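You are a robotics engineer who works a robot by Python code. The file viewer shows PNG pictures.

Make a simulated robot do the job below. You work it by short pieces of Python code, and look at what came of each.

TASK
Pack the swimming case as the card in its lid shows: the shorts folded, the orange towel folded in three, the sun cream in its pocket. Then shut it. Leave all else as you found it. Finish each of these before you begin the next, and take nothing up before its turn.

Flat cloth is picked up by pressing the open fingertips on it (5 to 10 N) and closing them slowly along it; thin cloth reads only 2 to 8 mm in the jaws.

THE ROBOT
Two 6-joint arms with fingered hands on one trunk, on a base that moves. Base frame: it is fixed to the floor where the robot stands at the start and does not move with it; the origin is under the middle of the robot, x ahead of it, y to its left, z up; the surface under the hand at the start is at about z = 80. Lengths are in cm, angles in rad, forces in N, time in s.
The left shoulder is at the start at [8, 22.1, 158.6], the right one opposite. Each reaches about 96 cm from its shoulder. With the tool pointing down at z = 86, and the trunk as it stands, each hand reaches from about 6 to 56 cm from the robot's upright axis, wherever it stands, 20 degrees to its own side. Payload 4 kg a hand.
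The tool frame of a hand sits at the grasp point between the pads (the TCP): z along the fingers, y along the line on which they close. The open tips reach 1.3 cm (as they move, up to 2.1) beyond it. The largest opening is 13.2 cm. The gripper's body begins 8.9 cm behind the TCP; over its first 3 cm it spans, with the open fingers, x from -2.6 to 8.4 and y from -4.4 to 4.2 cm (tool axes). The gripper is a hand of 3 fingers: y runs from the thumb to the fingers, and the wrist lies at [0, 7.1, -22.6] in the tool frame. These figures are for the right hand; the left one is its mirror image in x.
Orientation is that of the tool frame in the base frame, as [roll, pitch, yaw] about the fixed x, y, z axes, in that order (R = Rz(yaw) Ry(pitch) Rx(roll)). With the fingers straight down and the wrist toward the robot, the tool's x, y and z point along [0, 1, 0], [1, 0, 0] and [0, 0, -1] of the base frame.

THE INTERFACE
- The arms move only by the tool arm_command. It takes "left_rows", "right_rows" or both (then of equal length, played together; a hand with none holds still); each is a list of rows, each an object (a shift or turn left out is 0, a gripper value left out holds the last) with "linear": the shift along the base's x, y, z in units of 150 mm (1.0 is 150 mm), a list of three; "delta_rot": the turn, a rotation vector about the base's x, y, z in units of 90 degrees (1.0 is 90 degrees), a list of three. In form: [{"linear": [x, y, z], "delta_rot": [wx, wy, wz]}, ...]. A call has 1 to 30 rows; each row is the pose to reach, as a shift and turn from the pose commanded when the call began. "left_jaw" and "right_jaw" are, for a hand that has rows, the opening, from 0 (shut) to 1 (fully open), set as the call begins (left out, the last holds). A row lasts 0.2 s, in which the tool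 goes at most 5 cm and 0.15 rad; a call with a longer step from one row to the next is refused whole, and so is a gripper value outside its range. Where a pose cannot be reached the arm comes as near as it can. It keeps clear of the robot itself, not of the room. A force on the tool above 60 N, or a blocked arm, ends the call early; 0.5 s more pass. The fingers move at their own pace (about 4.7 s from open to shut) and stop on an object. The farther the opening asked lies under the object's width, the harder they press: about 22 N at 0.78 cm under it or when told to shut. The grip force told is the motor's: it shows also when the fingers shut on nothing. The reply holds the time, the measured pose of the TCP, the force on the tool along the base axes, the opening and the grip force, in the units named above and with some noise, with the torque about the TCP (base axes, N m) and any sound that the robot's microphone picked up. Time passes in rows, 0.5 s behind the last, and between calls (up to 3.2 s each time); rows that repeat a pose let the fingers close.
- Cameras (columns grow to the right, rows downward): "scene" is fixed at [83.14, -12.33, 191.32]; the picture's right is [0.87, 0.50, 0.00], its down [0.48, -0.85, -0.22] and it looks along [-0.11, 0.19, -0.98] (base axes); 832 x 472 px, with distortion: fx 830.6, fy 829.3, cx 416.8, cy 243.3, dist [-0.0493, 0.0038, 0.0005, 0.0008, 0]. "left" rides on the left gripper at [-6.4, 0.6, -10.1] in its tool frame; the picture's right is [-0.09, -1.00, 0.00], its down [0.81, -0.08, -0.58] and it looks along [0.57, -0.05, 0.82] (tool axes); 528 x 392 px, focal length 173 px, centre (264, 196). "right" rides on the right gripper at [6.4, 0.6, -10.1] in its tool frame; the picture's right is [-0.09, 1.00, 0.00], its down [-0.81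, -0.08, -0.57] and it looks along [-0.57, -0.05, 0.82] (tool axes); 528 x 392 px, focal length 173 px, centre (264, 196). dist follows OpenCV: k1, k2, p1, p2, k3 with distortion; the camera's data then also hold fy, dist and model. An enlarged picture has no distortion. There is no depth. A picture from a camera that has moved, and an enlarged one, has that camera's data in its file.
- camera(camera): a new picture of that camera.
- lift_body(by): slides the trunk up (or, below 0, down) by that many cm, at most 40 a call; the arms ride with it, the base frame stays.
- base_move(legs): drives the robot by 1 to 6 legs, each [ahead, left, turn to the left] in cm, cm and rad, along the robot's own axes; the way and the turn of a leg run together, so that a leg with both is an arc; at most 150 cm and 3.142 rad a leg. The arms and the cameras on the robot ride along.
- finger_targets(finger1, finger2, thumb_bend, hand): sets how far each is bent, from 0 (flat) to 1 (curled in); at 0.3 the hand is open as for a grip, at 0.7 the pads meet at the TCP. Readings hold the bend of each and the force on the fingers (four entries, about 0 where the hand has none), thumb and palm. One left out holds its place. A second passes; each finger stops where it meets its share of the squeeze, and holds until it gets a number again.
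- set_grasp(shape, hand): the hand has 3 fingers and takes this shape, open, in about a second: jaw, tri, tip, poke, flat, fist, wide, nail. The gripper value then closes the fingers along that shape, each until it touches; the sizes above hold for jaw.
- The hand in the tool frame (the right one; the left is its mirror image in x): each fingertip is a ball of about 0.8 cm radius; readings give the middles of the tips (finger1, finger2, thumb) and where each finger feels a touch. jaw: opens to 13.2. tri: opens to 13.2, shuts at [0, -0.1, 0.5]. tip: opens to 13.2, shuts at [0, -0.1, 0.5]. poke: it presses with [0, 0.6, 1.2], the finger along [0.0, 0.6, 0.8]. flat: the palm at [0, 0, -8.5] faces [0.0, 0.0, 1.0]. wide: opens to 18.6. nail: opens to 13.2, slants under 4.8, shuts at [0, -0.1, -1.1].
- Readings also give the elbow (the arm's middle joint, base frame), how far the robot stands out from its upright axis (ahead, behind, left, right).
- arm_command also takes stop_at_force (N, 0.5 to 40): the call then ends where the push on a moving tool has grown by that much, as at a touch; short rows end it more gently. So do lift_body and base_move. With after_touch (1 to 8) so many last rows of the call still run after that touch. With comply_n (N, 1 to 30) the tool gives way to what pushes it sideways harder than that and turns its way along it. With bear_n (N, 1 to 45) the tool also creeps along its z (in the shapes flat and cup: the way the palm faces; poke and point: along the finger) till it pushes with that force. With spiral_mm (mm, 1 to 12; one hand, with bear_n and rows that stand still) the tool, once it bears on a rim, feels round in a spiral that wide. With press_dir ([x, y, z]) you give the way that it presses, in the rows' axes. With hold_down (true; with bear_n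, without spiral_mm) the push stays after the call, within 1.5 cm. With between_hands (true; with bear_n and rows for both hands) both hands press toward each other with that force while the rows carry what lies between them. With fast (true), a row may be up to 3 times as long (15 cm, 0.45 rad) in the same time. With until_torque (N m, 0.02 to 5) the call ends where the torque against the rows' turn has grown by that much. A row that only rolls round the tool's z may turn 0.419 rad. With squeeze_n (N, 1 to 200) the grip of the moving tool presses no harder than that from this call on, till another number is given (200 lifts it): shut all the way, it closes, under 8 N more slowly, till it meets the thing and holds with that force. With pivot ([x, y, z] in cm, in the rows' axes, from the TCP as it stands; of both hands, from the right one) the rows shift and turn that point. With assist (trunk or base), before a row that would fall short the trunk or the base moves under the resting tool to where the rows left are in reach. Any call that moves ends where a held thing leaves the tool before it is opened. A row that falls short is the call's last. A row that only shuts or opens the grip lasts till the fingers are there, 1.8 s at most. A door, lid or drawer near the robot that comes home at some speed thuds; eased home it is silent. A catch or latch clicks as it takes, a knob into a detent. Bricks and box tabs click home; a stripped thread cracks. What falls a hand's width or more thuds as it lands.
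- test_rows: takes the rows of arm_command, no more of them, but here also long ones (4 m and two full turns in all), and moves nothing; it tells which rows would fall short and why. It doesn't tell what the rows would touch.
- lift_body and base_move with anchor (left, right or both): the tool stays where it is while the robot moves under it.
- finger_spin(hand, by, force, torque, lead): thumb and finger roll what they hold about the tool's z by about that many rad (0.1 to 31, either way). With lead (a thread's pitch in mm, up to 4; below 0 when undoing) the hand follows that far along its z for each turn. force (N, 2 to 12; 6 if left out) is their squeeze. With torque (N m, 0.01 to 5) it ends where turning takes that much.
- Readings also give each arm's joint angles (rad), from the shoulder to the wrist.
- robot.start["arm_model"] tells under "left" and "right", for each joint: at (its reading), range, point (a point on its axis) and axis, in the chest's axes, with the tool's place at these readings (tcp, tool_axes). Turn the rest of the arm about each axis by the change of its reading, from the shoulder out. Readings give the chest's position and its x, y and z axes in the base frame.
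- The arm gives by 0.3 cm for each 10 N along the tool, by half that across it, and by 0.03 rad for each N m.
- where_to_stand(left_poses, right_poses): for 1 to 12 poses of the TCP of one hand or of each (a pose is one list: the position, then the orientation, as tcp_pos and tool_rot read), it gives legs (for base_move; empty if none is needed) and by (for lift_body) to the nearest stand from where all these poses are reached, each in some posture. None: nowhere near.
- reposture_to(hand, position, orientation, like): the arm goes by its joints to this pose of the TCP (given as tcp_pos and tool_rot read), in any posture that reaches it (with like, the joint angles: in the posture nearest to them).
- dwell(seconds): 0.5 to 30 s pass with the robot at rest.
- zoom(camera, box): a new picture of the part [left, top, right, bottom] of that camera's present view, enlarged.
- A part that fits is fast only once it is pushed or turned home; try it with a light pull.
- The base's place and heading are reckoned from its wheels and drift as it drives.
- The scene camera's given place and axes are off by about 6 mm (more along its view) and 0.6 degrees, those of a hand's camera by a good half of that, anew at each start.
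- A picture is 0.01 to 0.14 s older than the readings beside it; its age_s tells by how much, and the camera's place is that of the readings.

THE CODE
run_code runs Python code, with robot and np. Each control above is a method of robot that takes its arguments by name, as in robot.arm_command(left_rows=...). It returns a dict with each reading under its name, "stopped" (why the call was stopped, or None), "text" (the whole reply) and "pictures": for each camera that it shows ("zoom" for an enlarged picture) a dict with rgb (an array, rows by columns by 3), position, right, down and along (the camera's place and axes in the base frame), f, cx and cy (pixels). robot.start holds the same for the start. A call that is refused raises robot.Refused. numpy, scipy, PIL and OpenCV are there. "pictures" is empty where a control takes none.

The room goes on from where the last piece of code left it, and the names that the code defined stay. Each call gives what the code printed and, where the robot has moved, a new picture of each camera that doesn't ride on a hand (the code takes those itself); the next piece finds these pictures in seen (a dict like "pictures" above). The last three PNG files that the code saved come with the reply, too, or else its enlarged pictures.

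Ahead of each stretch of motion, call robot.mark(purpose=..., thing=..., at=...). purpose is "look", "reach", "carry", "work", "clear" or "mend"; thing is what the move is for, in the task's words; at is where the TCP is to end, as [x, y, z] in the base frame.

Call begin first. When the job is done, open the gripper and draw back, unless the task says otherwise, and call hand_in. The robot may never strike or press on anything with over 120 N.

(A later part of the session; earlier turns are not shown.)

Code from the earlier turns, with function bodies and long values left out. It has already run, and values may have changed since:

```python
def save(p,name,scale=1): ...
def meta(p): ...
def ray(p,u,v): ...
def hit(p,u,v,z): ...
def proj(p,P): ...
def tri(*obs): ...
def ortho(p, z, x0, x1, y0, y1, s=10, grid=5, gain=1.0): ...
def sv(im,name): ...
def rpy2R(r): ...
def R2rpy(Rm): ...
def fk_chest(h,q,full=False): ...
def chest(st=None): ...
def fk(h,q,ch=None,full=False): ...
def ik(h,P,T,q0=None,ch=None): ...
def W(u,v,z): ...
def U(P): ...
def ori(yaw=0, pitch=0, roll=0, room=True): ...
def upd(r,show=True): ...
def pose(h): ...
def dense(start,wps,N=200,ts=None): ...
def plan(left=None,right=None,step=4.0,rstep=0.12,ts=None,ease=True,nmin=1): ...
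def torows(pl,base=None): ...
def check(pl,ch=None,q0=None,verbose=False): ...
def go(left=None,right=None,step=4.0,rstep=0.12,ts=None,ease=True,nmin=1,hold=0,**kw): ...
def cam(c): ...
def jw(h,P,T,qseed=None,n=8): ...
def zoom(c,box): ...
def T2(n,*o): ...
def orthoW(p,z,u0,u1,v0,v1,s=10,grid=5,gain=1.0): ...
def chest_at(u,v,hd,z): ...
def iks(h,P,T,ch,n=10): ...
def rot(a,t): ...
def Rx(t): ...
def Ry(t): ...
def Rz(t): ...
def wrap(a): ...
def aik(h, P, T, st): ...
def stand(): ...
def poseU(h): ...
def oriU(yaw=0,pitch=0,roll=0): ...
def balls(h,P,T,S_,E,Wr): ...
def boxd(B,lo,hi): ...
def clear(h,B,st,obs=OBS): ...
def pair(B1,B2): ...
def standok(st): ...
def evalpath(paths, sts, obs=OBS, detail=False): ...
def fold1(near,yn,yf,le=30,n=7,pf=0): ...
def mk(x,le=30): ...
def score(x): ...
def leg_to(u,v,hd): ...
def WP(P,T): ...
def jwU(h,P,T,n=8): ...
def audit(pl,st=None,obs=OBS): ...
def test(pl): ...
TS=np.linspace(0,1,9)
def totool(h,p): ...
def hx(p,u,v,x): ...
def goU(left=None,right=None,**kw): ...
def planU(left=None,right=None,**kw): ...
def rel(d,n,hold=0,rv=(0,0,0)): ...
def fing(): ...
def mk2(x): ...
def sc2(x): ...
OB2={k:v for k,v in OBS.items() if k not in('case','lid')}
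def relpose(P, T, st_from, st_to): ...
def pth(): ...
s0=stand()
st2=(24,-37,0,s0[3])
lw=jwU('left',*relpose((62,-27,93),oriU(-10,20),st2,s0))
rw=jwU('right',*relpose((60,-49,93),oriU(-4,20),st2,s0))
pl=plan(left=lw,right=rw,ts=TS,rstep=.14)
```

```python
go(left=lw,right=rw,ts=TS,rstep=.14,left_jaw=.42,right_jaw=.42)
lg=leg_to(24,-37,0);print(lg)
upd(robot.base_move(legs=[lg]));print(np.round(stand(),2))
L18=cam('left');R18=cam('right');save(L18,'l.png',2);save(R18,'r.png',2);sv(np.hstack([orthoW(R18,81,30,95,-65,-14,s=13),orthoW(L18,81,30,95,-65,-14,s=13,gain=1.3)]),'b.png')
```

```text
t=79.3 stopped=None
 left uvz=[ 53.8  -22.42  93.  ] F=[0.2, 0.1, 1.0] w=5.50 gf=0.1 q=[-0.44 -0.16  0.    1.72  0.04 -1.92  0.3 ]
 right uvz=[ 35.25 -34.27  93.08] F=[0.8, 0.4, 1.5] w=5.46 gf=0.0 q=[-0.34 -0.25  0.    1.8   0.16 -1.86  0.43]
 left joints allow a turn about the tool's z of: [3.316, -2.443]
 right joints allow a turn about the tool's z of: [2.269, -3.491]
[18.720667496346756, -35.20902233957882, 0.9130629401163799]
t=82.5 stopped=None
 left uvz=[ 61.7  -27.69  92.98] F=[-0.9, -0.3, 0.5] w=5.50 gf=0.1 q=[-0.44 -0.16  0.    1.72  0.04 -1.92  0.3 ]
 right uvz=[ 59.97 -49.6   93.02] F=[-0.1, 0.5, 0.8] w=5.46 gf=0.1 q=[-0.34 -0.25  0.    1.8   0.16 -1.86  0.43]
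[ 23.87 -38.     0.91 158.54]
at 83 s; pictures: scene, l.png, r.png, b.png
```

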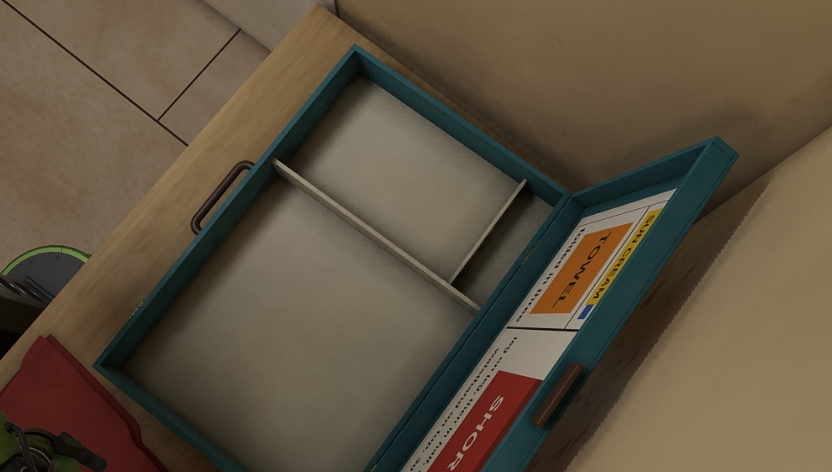

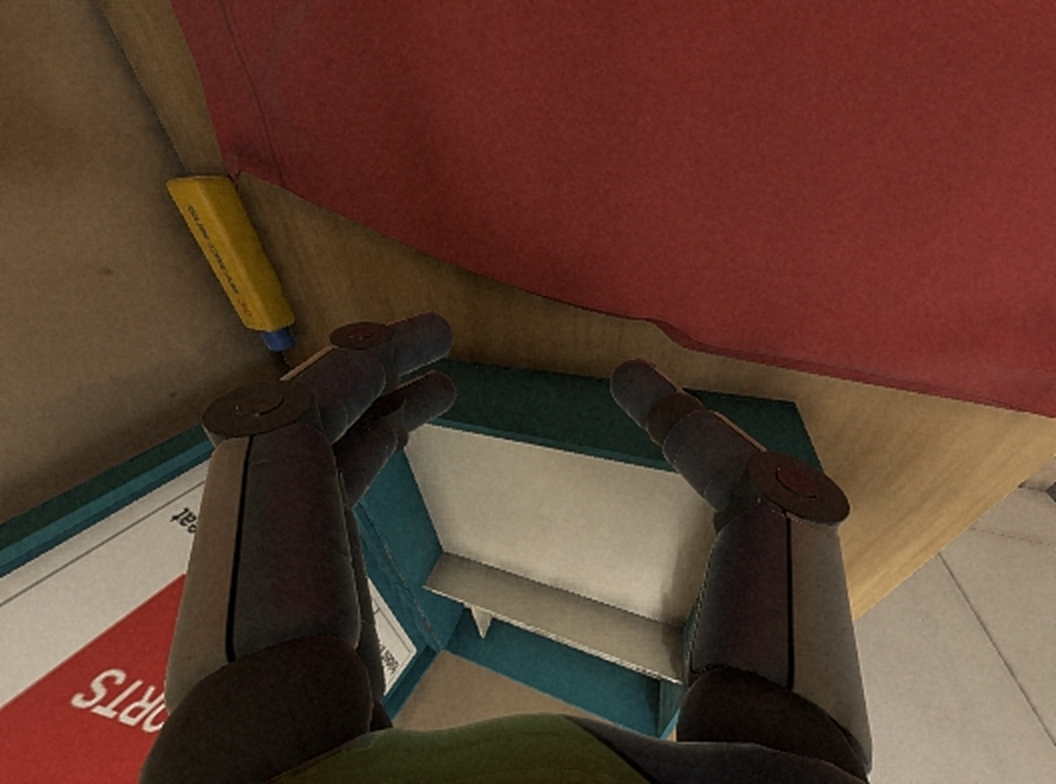

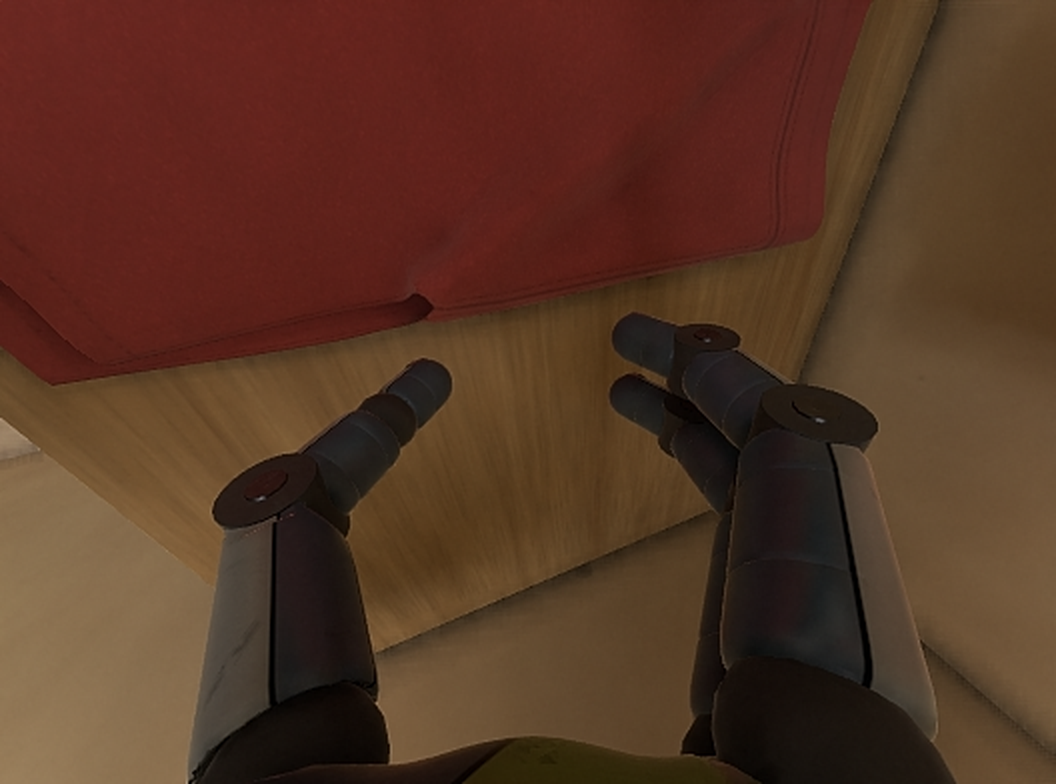

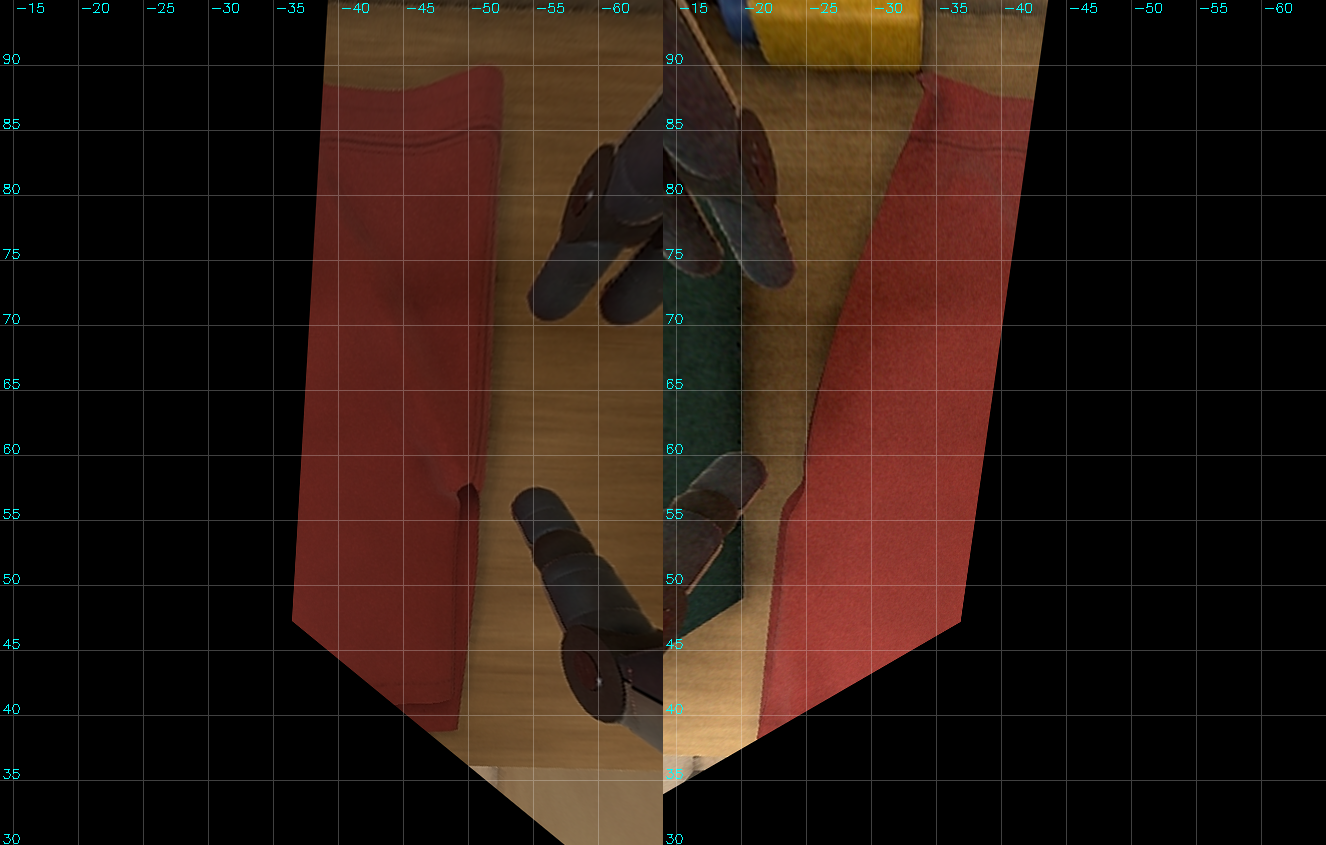

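```python
R_a=[((62.3,-48.8,87),oriU(-4,7)),((62.7,-48.6,82.4),oriU(-4,0))];L_a=[((63.8,-27.6,88),oriU(-10,8)),((64.2,-27.5,84),oriU(-10,0))]
pl=planU(left=L_a,right=R_a,step=2.2,rstep=.08,ts=[0,.55,1]);audit(pl,obs=OB2)
if test(pl):
    robot.mark(purpose='reach',thing='shorts',at=W(62.7,-48.6,82).round(1).tolist())
    goU(left=L_a,right=R_a,step=2.2,rstep=.08,ts=[0,.55,1])
    upd(robot.arm_command(right_rows=rel((0,0,0),4),bear_n=8))
    R19=cam('right');save(R19,'r0.png',2)
    robot.mark(purpose='work',thing='shorts',at=W(62.7,-48.6,82).round(1).tolist())
    upd(robot.arm_command(right_rows=rel((0,0,0),13),right_jaw=0,bear_n=8));fing()
    L20=cam('left');R20=cam('right');save(L20,'l.png',2);save(R20,'r.png',2)
```

```text
rows 7 joint margin 0.06 {'lcaseR': 4.2, 'lbody': 4.7, 'rbody': 5.5, 'pair': 3.9}
in reach
t=85.1 stopped=None
 left uvz=[ 64.12 -27.44  83.99] F=[-1.1, -1.1, 0.3] w=5.50 gf=0.0 q=[-0.33  0.19  0.    1.01  0.1  -1.9   0.14]
 right uvz=[ 62.68 -48.52  82.44] F=[-0.3, 0.1, 0.8] w=5.48 gf=0.0 q=[-0.27  0.13  0.    1.04  0.23 -1.83  0.33]
 left joints allow a turn about the tool's z of: [3.142, -2.793]
 right joints allow a turn about the tool's z of: [2.618, -3.491]
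t=86.2 stopped=None
 left uvz=[ 64.09 -27.43  84.  ] F=[-1.0, -1.3, 0.3] w=5.50 gf=0.1 q=[-0.33  0.19  0.    1.01  0.1  -1.9   0.14]
 right uvz=[ 62.71 -48.53  81.88] F=[0.2, -0.2, 4.4] w=5.48 gf=0.1 q=[-0.27  0.15  0.    1.    0.23 -1.8   0.32]
 left_mean force: [-0.95, -1.33, 0.44]
 right_mean force: [0.1, 0.03, 1.53]
 right joints allow a turn about the tool's z of: [2.618, -3.316]
t=91.7 stopped=None
 left uvz=[ 64.1  -27.42  84.  ] F=[-1.2, -1.5, 0.2] w=5.50 gf=0.0 q=[-0.33  0.19  0.    1.01  0.1  -1.9   0.14]
 right uvz=[ 62.93 -48.48  81.85] F=[1.7, 0.4, 8.7] w=0.97 gf=21.7 q=[-0.27  0.16  0.    0.99  0.23 -1.8   0.33]
 left_mean force: [-0.93, -1.41, 0.43]
 right_mean force: [1.33, 0.89, 7.7]
 right joints allow a turn about the tool's z of: [2.443, -3.316]
  left [0.1, 0.1, 0.1, 0.0, 0.1, 0.0] [0.53, 0.53, 0.53] [[-1.21, 3.61, 0.56], [1.21, 3.56, 0.47], [0.01, -3.59, 0.46]]
  right [0.1, 0.0, 0.1, 0.1, 0.0, 0.1] [0.69, 0.69, 0.67] [[1.16, 1.04, 0.48], [-1.16, 0.96, 0.45], [-0.03, -0.96, 0.12]]
at 92 s; pictures: scene, r0.png, l.png, r.png
```

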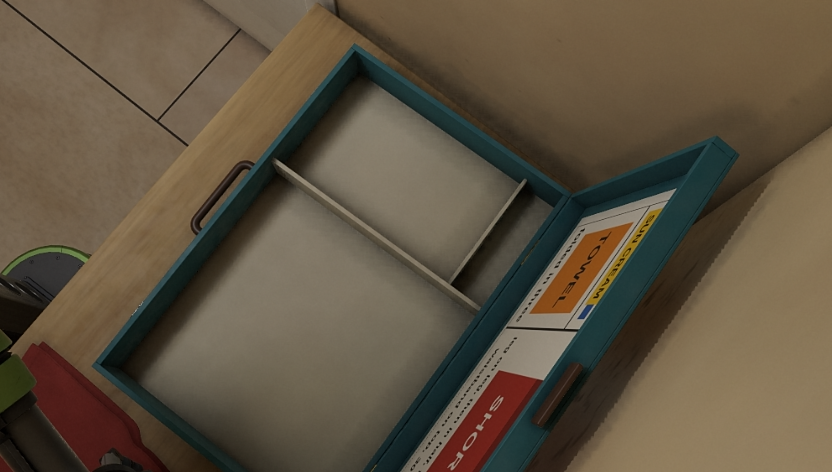

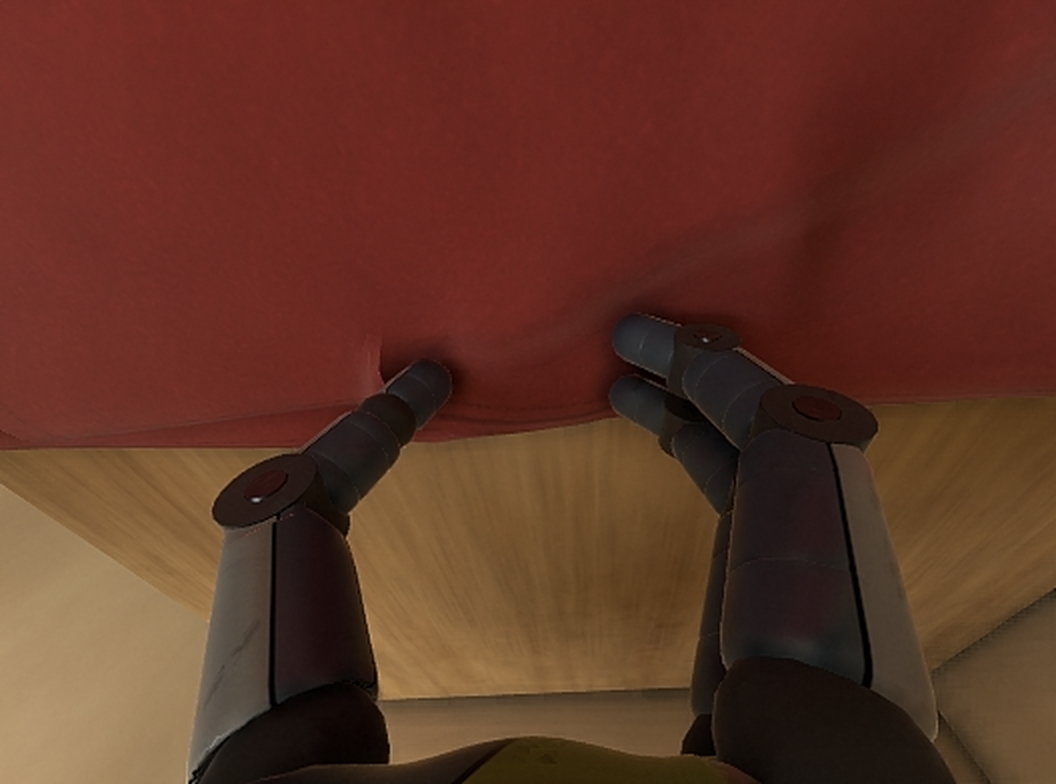

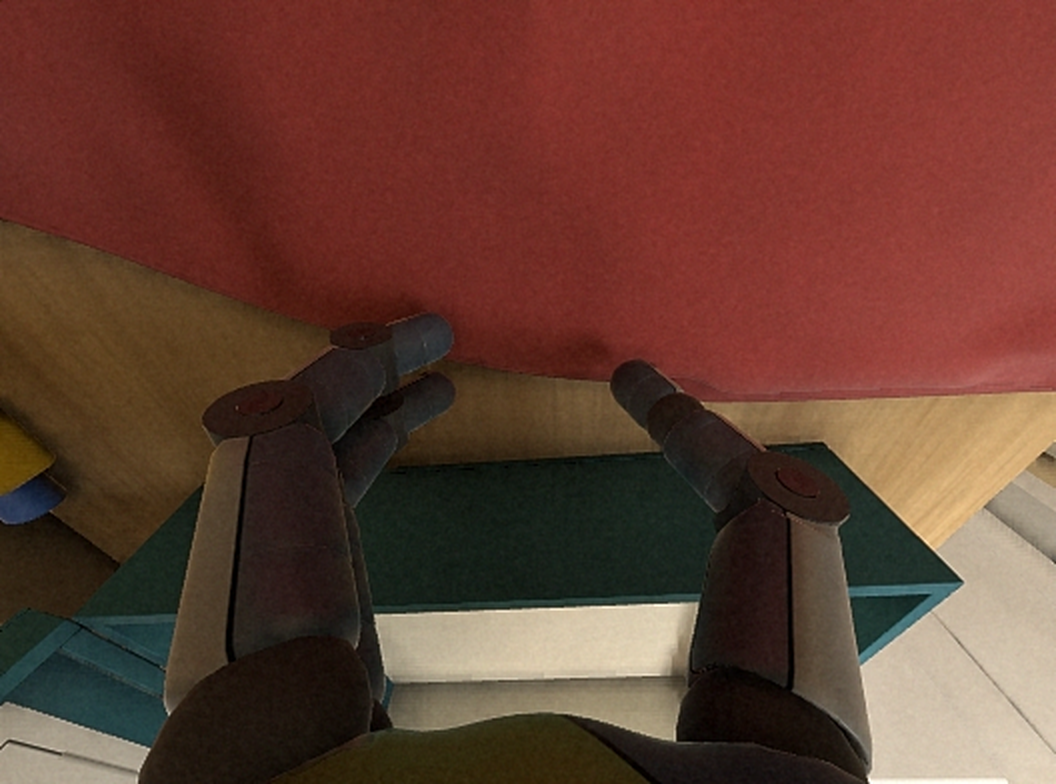

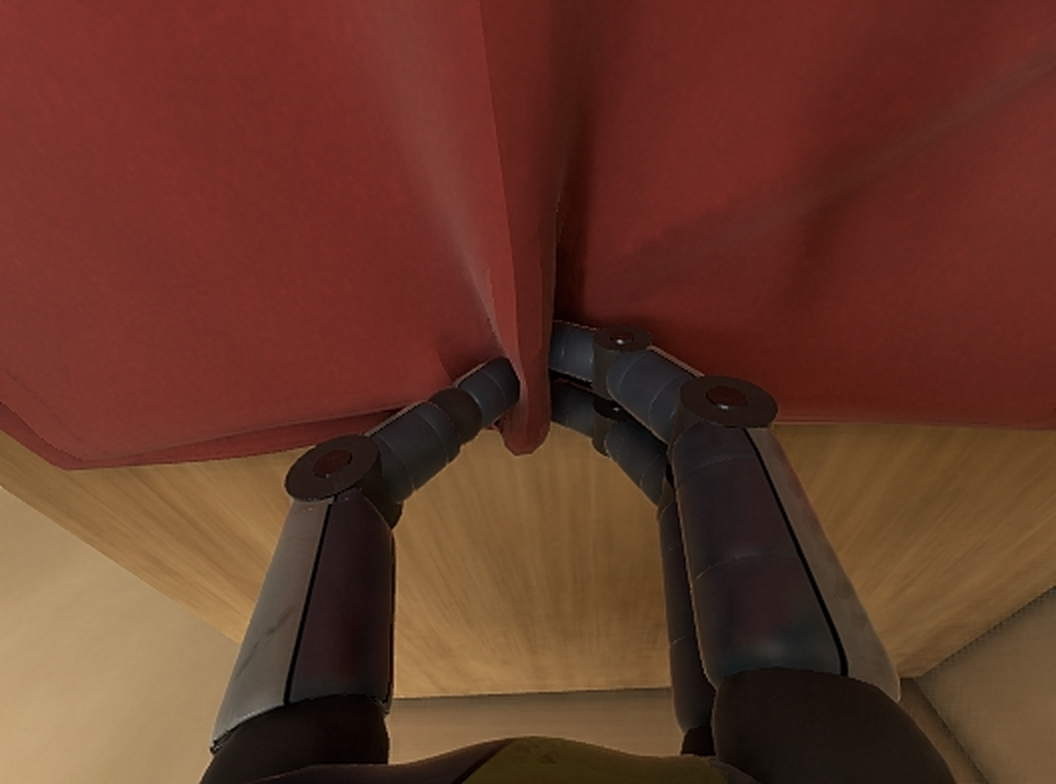

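```python
print([U(hit(L20,*p,81.2)).round(1) for p in[(165,166),(228,181),(305,190),(342,189),(350,200)]])
robot.mark(purpose='reach',thing='shorts',at=W(64.1,-27.7,82).round(1).tolist())
goU(left=[((64.1,-27.7,82.2),oriU(-10,0))],step=1)
upd(robot.arm_command(left_rows=rel((0,0,0),4),bear_n=8))
L21=cam('left');save(L21,'l0.png',2)
robot.mark(purpose='work',thing='shorts',at=W(64.1,-27.7,82).round(1).tolist())
upd(robot.arm_command(left_rows=rel((0,0,0),13),left_jaw=0,bear_n=8));fing()
L22=cam('left');R22=cam('right');save(L22,'l.png',2);save(R22,'r.png',2)
```

```text
[array([ 72.1, -28.4,  81.2]), array([ 67.3, -26.6,  81.2]), array([ 60.6, -25.1,  81.2]), array([ 57.4, -25. ,  81.2]), array([ 56.4, -23.7,  81.2])]
t=92.6 stopped=None
 left uvz=[ 64.08 -27.7   82.25] F=[-0.2, -0.9, 1.2] w=5.50 gf=0.1 q=[-0.34  0.23  0.    0.9   0.1  -1.82  0.14]
 right uvz=[ 62.93 -48.48  81.85] F=[1.1, 1.0, 8.7] w=0.97 gf=21.6 q=[-0.27  0.16  0.    0.99  0.23 -1.8   0.33]
 left joints allow a turn about the tool's z of: [3.142, -2.793]
t=93.6 stopped=None
 left uvz=[ 64.12 -27.73  81.81] F=[-1.1, 0.7, 3.0] w=5.50 gf=0.1 q=[-0.34  0.24  0.    0.87  0.1  -1.8   0.14]
 right uvz=[ 62.92 -48.48  81.85] F=[1.3, 1.2, 8.6] w=0.97 gf=22.3 q=[-0.27  0.16  0.    0.99  0.23 -1.8   0.33]
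 left_mean force: [-0.84, -0.37, 1.54]
 right_mean force: [1.42, 0.95, 8.73]
 left joints allow a turn about the tool's z of: [3.142, -2.793]
t=99.0 stopped=None
 left uvz=[ 64.17 -27.78  81.6 ] F=[-1.0, -1.4, 8.3] w=1.30 gf=21.6 q=[-0.34  0.25  0.    0.86  0.1  -1.79  0.14]
 right uvz=[ 62.91 -48.49  81.85] F=[1.7, 1.0, 8.6] w=0.97 gf=22.1 q=[-0.27  0.16  0.    0.99  0.23 -1.8   0.33]
 left_mean force: [-0.95, -1.67, 6.9]
 right_mean force: [1.39, 0.96, 8.7]
 left joints allow a turn about the tool's z of: [3.142, -2.793]
  left [0.1, 0.0, 0.0, 0.1, 0.0, 0.0] [0.7, 0.7, 0.67] [[-1.22, 0.97, 0.26], [1.19, 0.93, 0.4], [0.0, -1.17, 0.14]]
  right [0.0, 0.0, 0.1, 0.0, 0.1, 0.0] [0.69, 0.69, 0.67] [[1.16, 0.95, 0.33], [-1.24, 1.07, 0.52], [-0.03, -0.96, 0.12]]
at 99 s; pictures: scene, l0.png, l.png, r.png
```

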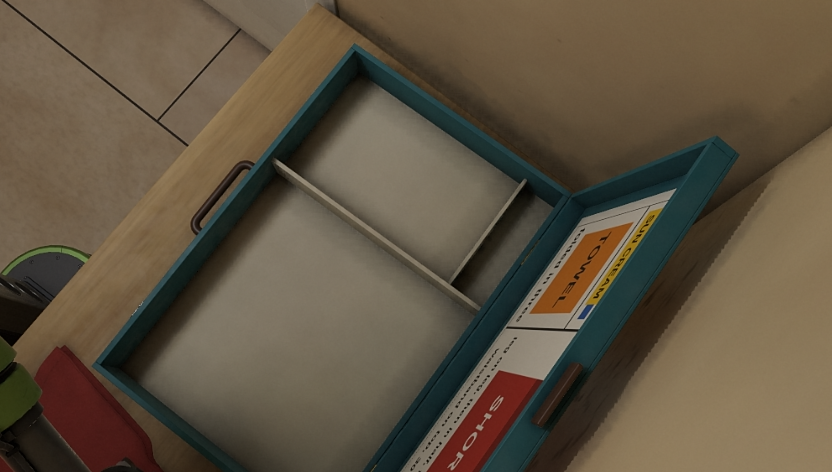

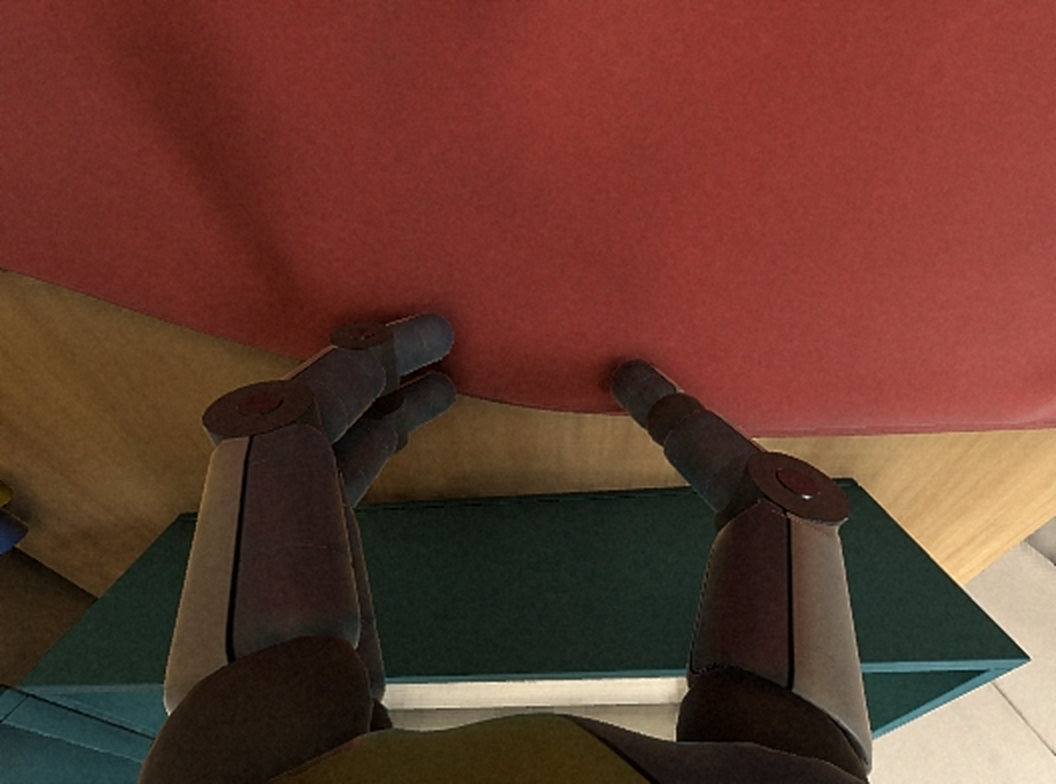

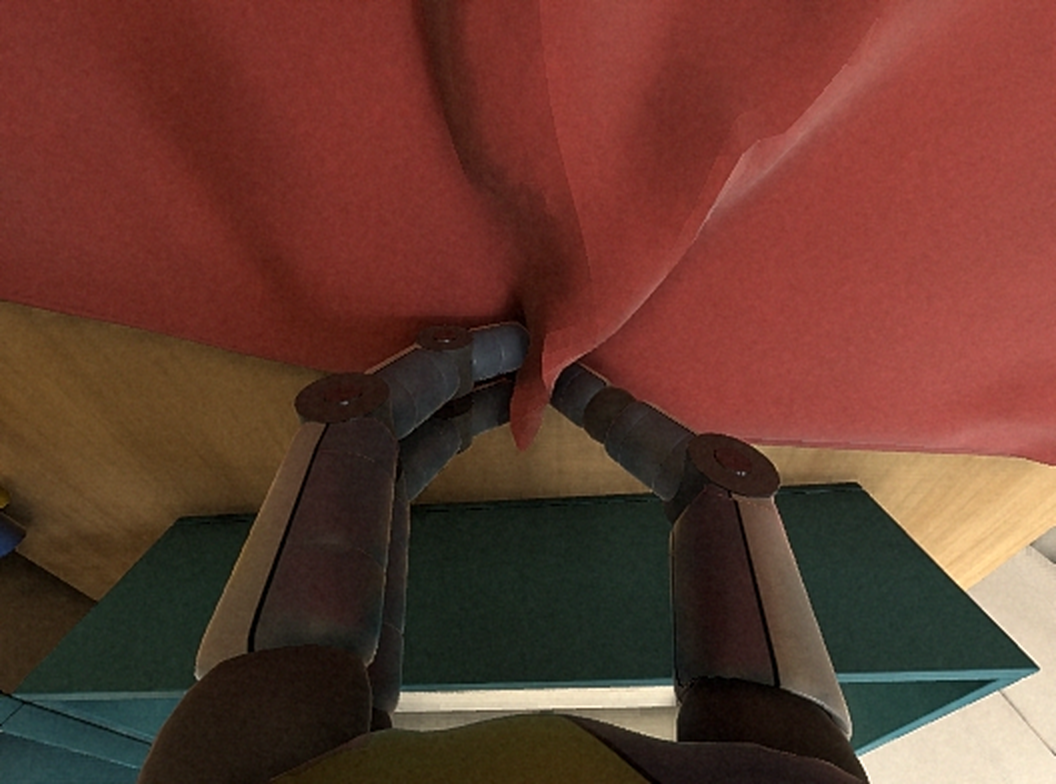

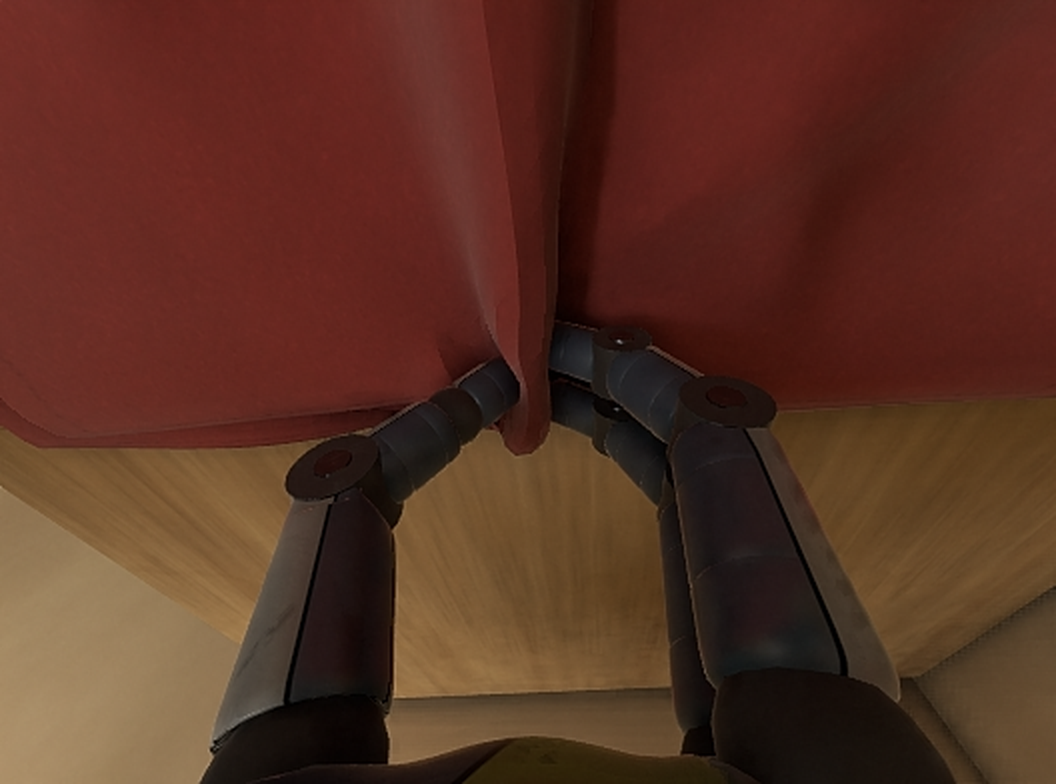

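```python
L_a=[((64.1,-27.7,90),oriU(-8,15)),((64.3,-27.7,100),oriU(-5,35)),((66.5,-27.7,114.5),oriU(-2,55))]
R_a=[((63.1,-48.6,90),oriU(-4,15)),((63.9,-48.7,100),oriU(-2,35)),((66.5,-48.7,114.5),oriU(0,55))]
ts=[0,.26,.57,1]
pl=planU(left=L_a,right=R_a,step=2.6,rstep=.09,ts=ts);audit(pl,obs=OB2)
if test(pl):
    robot.mark(purpose='carry',thing='shorts',at=W(66.5,-48.7,114.5).round(1).tolist())
    goU(left=L_a,right=R_a,step=2.6,rstep=.09,ts=ts);fing()
    L23=cam('left');R23=cam('right');save(L23,'l.png',2);save(R23,'r.png',2)
```

```text
rows 14 joint margin 0.11 {'lcaseR': 4.3, 'lbody': 4.7, 'rbody': 5.7, 'pair': 3.4}
in reach
t=102.5 stopped=None
 left uvz=[ 66.47 -27.65 114.33] F=[0.8, -3.2, -0.9] w=1.24 gf=21.8 q=[-0.55 -0.34  0.    2.35 -0.16 -1.79  0.46]
 right uvz=[ 66.32 -48.77 114.3 ] F=[-0.5, 4.6, 0.2] w=0.84 gf=22.1 q=[-0.5  -0.37  0.    2.37 -0.13 -1.77  0.47]
 left joints allow a turn about the tool's z of: [3.665, -2.269]
 right joints allow a turn about the tool's z of: [2.269, -3.665]
  left [0.0, 0.0, 0.1, 0.1, 0.1, 0.0] [0.69, 0.69, 0.67] [[-1.22, 0.98, 0.39], [1.19, 0.93, 0.4], [-0.04, -0.96, 0.09]]
  right [0.0, 0.0, 0.1, 0.0, 0.0, 0.0] [0.7, 0.68, 0.68] [[1.13, 0.83, 0.49], [-1.24, 1.07, 0.52], [0.03, -0.96, 0.2]]
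at 103 s; pictures: scene, l.png, r.png
```

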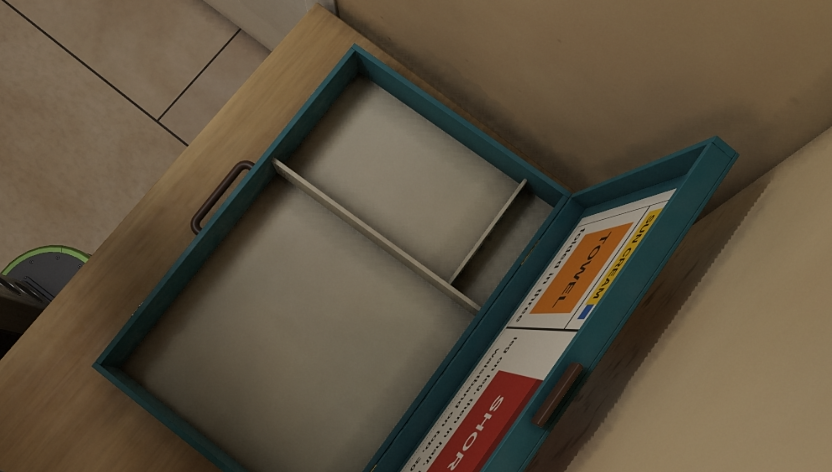

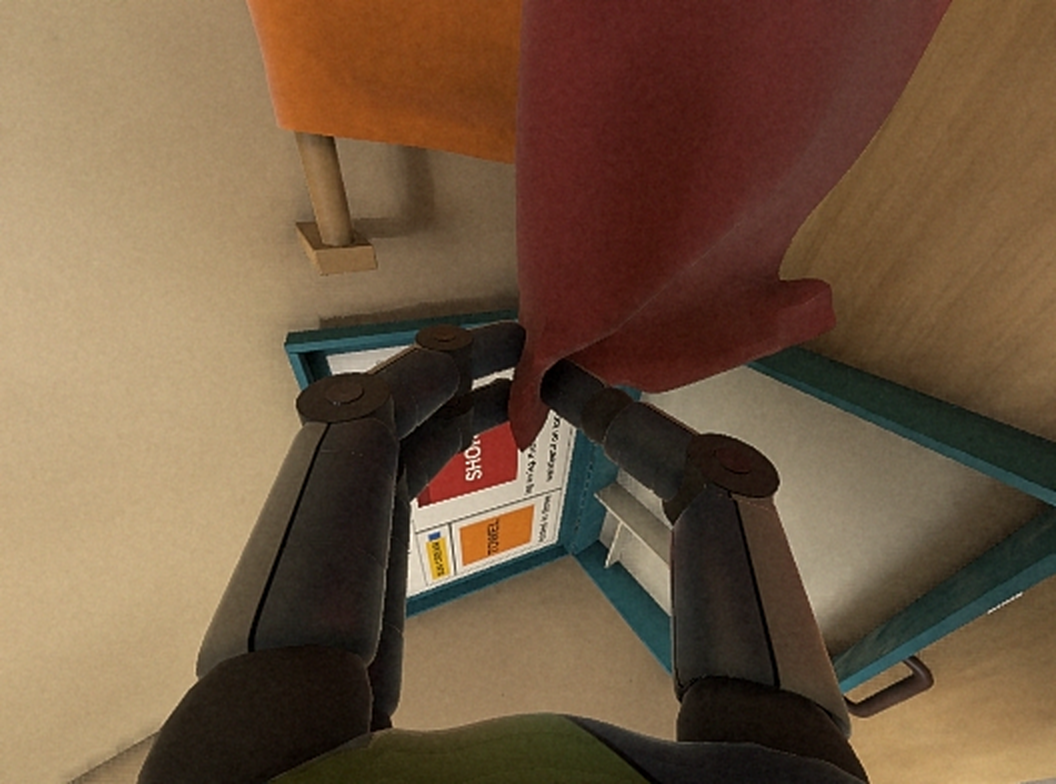

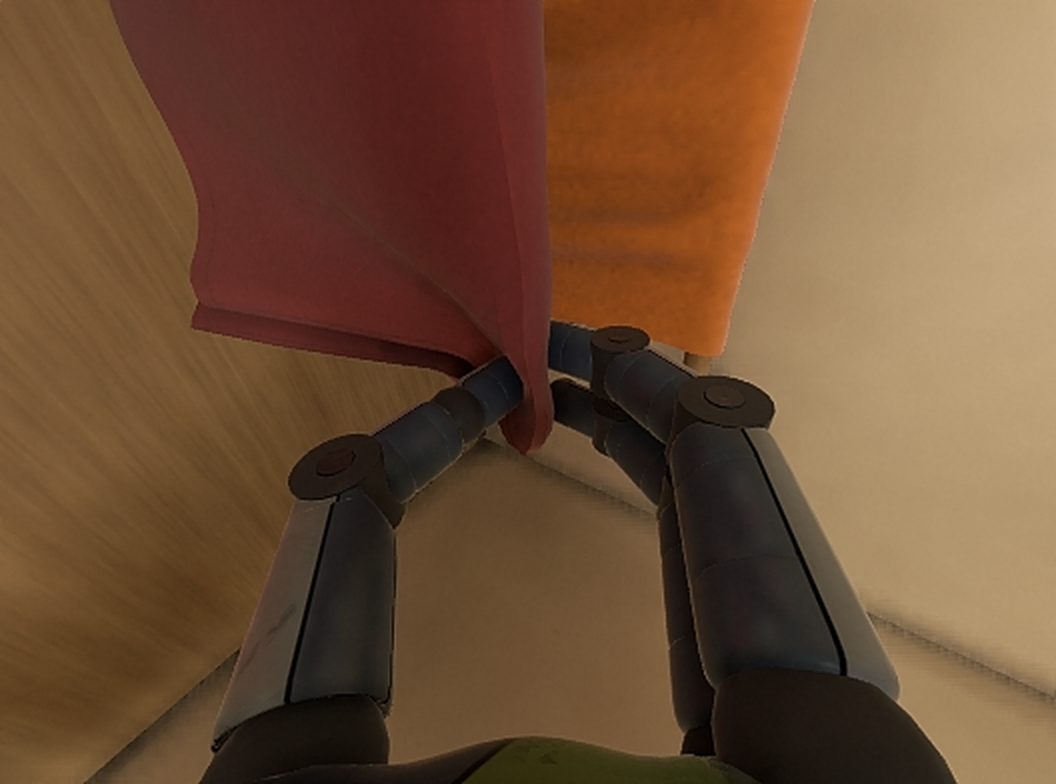

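```python
s=stand();lg=leg_to(s[0]+2,s[1]+34,s[2]);print(lg)
robot.mark(purpose='carry',thing='shorts',at=W(68.4,-14.7,114.3).round(1).tolist())
upd(robot.base_move(legs=[lg]));print(np.round(stand(),2))
L24=cam('left');R24=cam('right');save(L24,'l.png',2);save(R24,'r.png',2)
S24=cam('scene');sv(orthoW(S24,88,35,100,-35,40,s=13,gain=1.6),'b.png')
```

```text
[2.5415831140051206, 33.96380949296772, 0.0]
t=104.7 stopped=None
 left uvz=[ 68.49   6.97 114.26] F=[1.1, -2.3, -0.6] w=1.24 gf=21.9 q=[-0.55 -0.34  0.    2.35 -0.16 -1.79  0.46]
 right uvz=[ 68.37 -14.13 114.25] F=[-0.4, 4.2, 0.4] w=0.84 gf=22.4 q=[-0.5  -0.37  0.    2.37 -0.13 -1.77  0.47]
[ 26.04  -3.88   0.86 158.53]
at 106 s; pictures: scene, l.png, r.png, b.png
```

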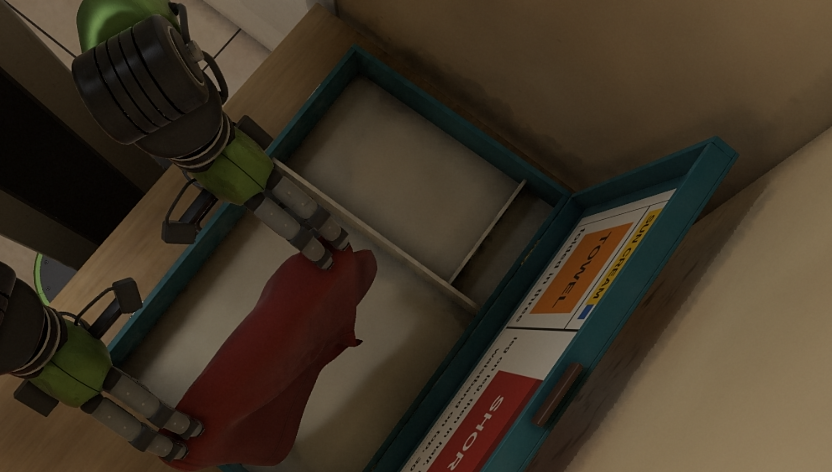

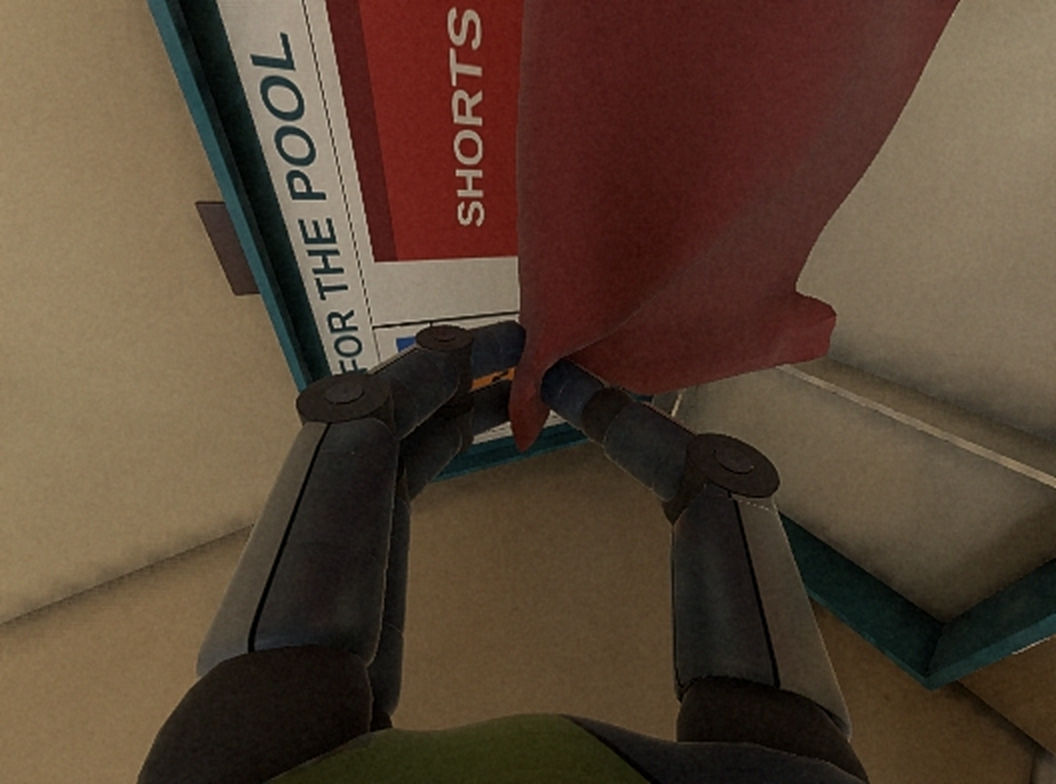

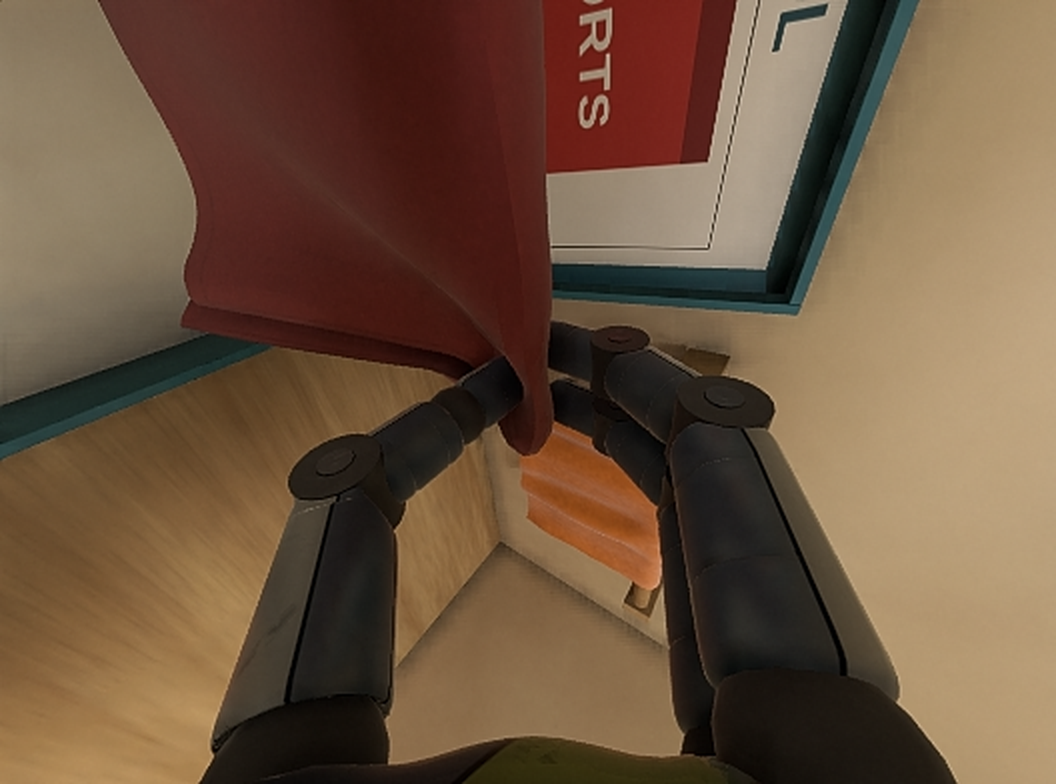

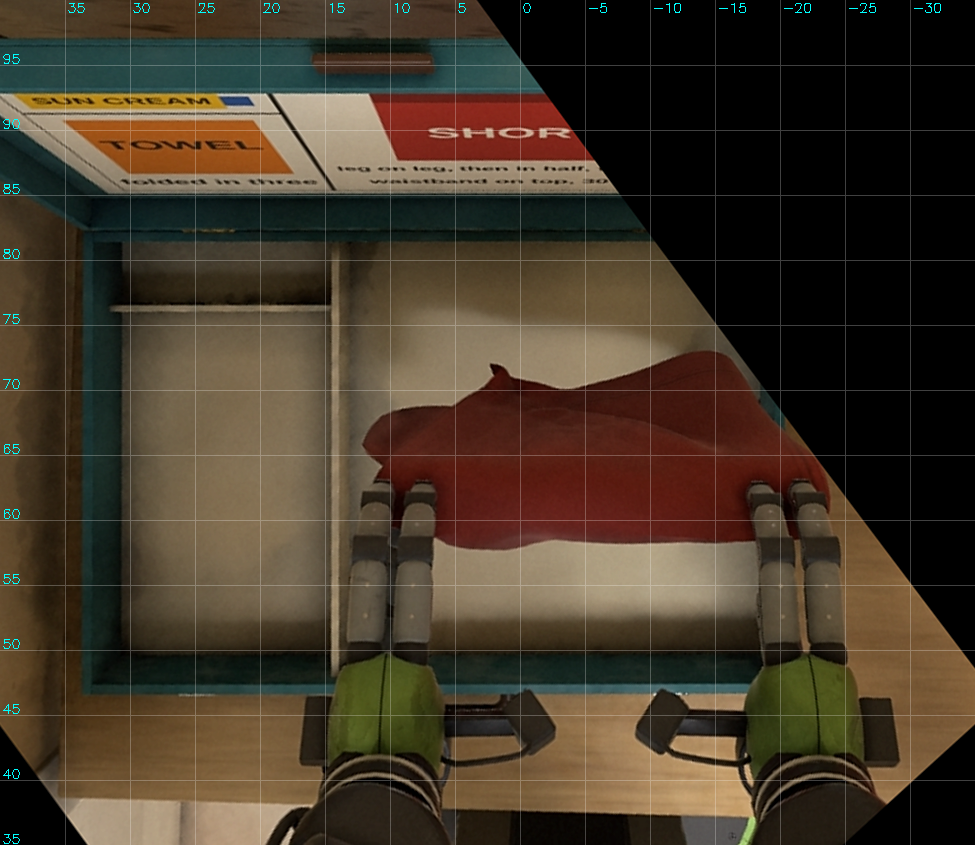

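```python
def both(pts,vl,vr,yl=-2,yr=0): return [((u,vl,z),oriU(yl,p)) for u,z,p in pts],[((u,vr,z),oriU(yr,p)) for u,z,p in pts]
L_a,R_a=both([(76,111.5,52),(79.3,106.5,47),(77.5,103.7,44),(72,100.3,41),(66,95,35)],6.8,-14.1)
pl=planU(left=L_a,right=R_a,step=1.8,rstep=.06);audit(pl,obs=OB2)
if test(pl):
    robot.mark(purpose='carry',thing='shorts',at=W(66,-14.1,95).round(1).tolist())
    goU(left=L_a,right=R_a,step=1.8,rstep=.06)
    L25=cam('left');R25=cam('right');save(L25,'l.png',2);save(R25,'r.png',2)
    S25=cam('scene');sv(orthoW(S25,82,40,90,-25,38,s=16,gain=1.8),'b.png')
```

```text
rows 19 joint margin 0.2 {'llid2': 5.4, 'rlid2': 5.4, 'pair': 3.5}
in reach
t=111.5 stopped=None
 left uvz=[65.89  6.49 95.02] F=[0.3, -1.5, 0.5] w=1.24 gf=21.9 q=[-0.47 -0.26  0.    1.84  0.02 -1.66  0.42]
 right uvz=[ 65.9  -14.39  94.97] F=[0.0, 2.3, 0.7] w=0.84 gf=21.9 q=[-0.42 -0.3   0.    1.86  0.04 -1.64  0.44]
 left joints allow a turn about the tool's z of: [3.665, -2.269]
 right joints allow a turn about the tool's z of: [2.269, -3.665]
at 113 s; pictures: scene, l.png, r.png, b.png
```

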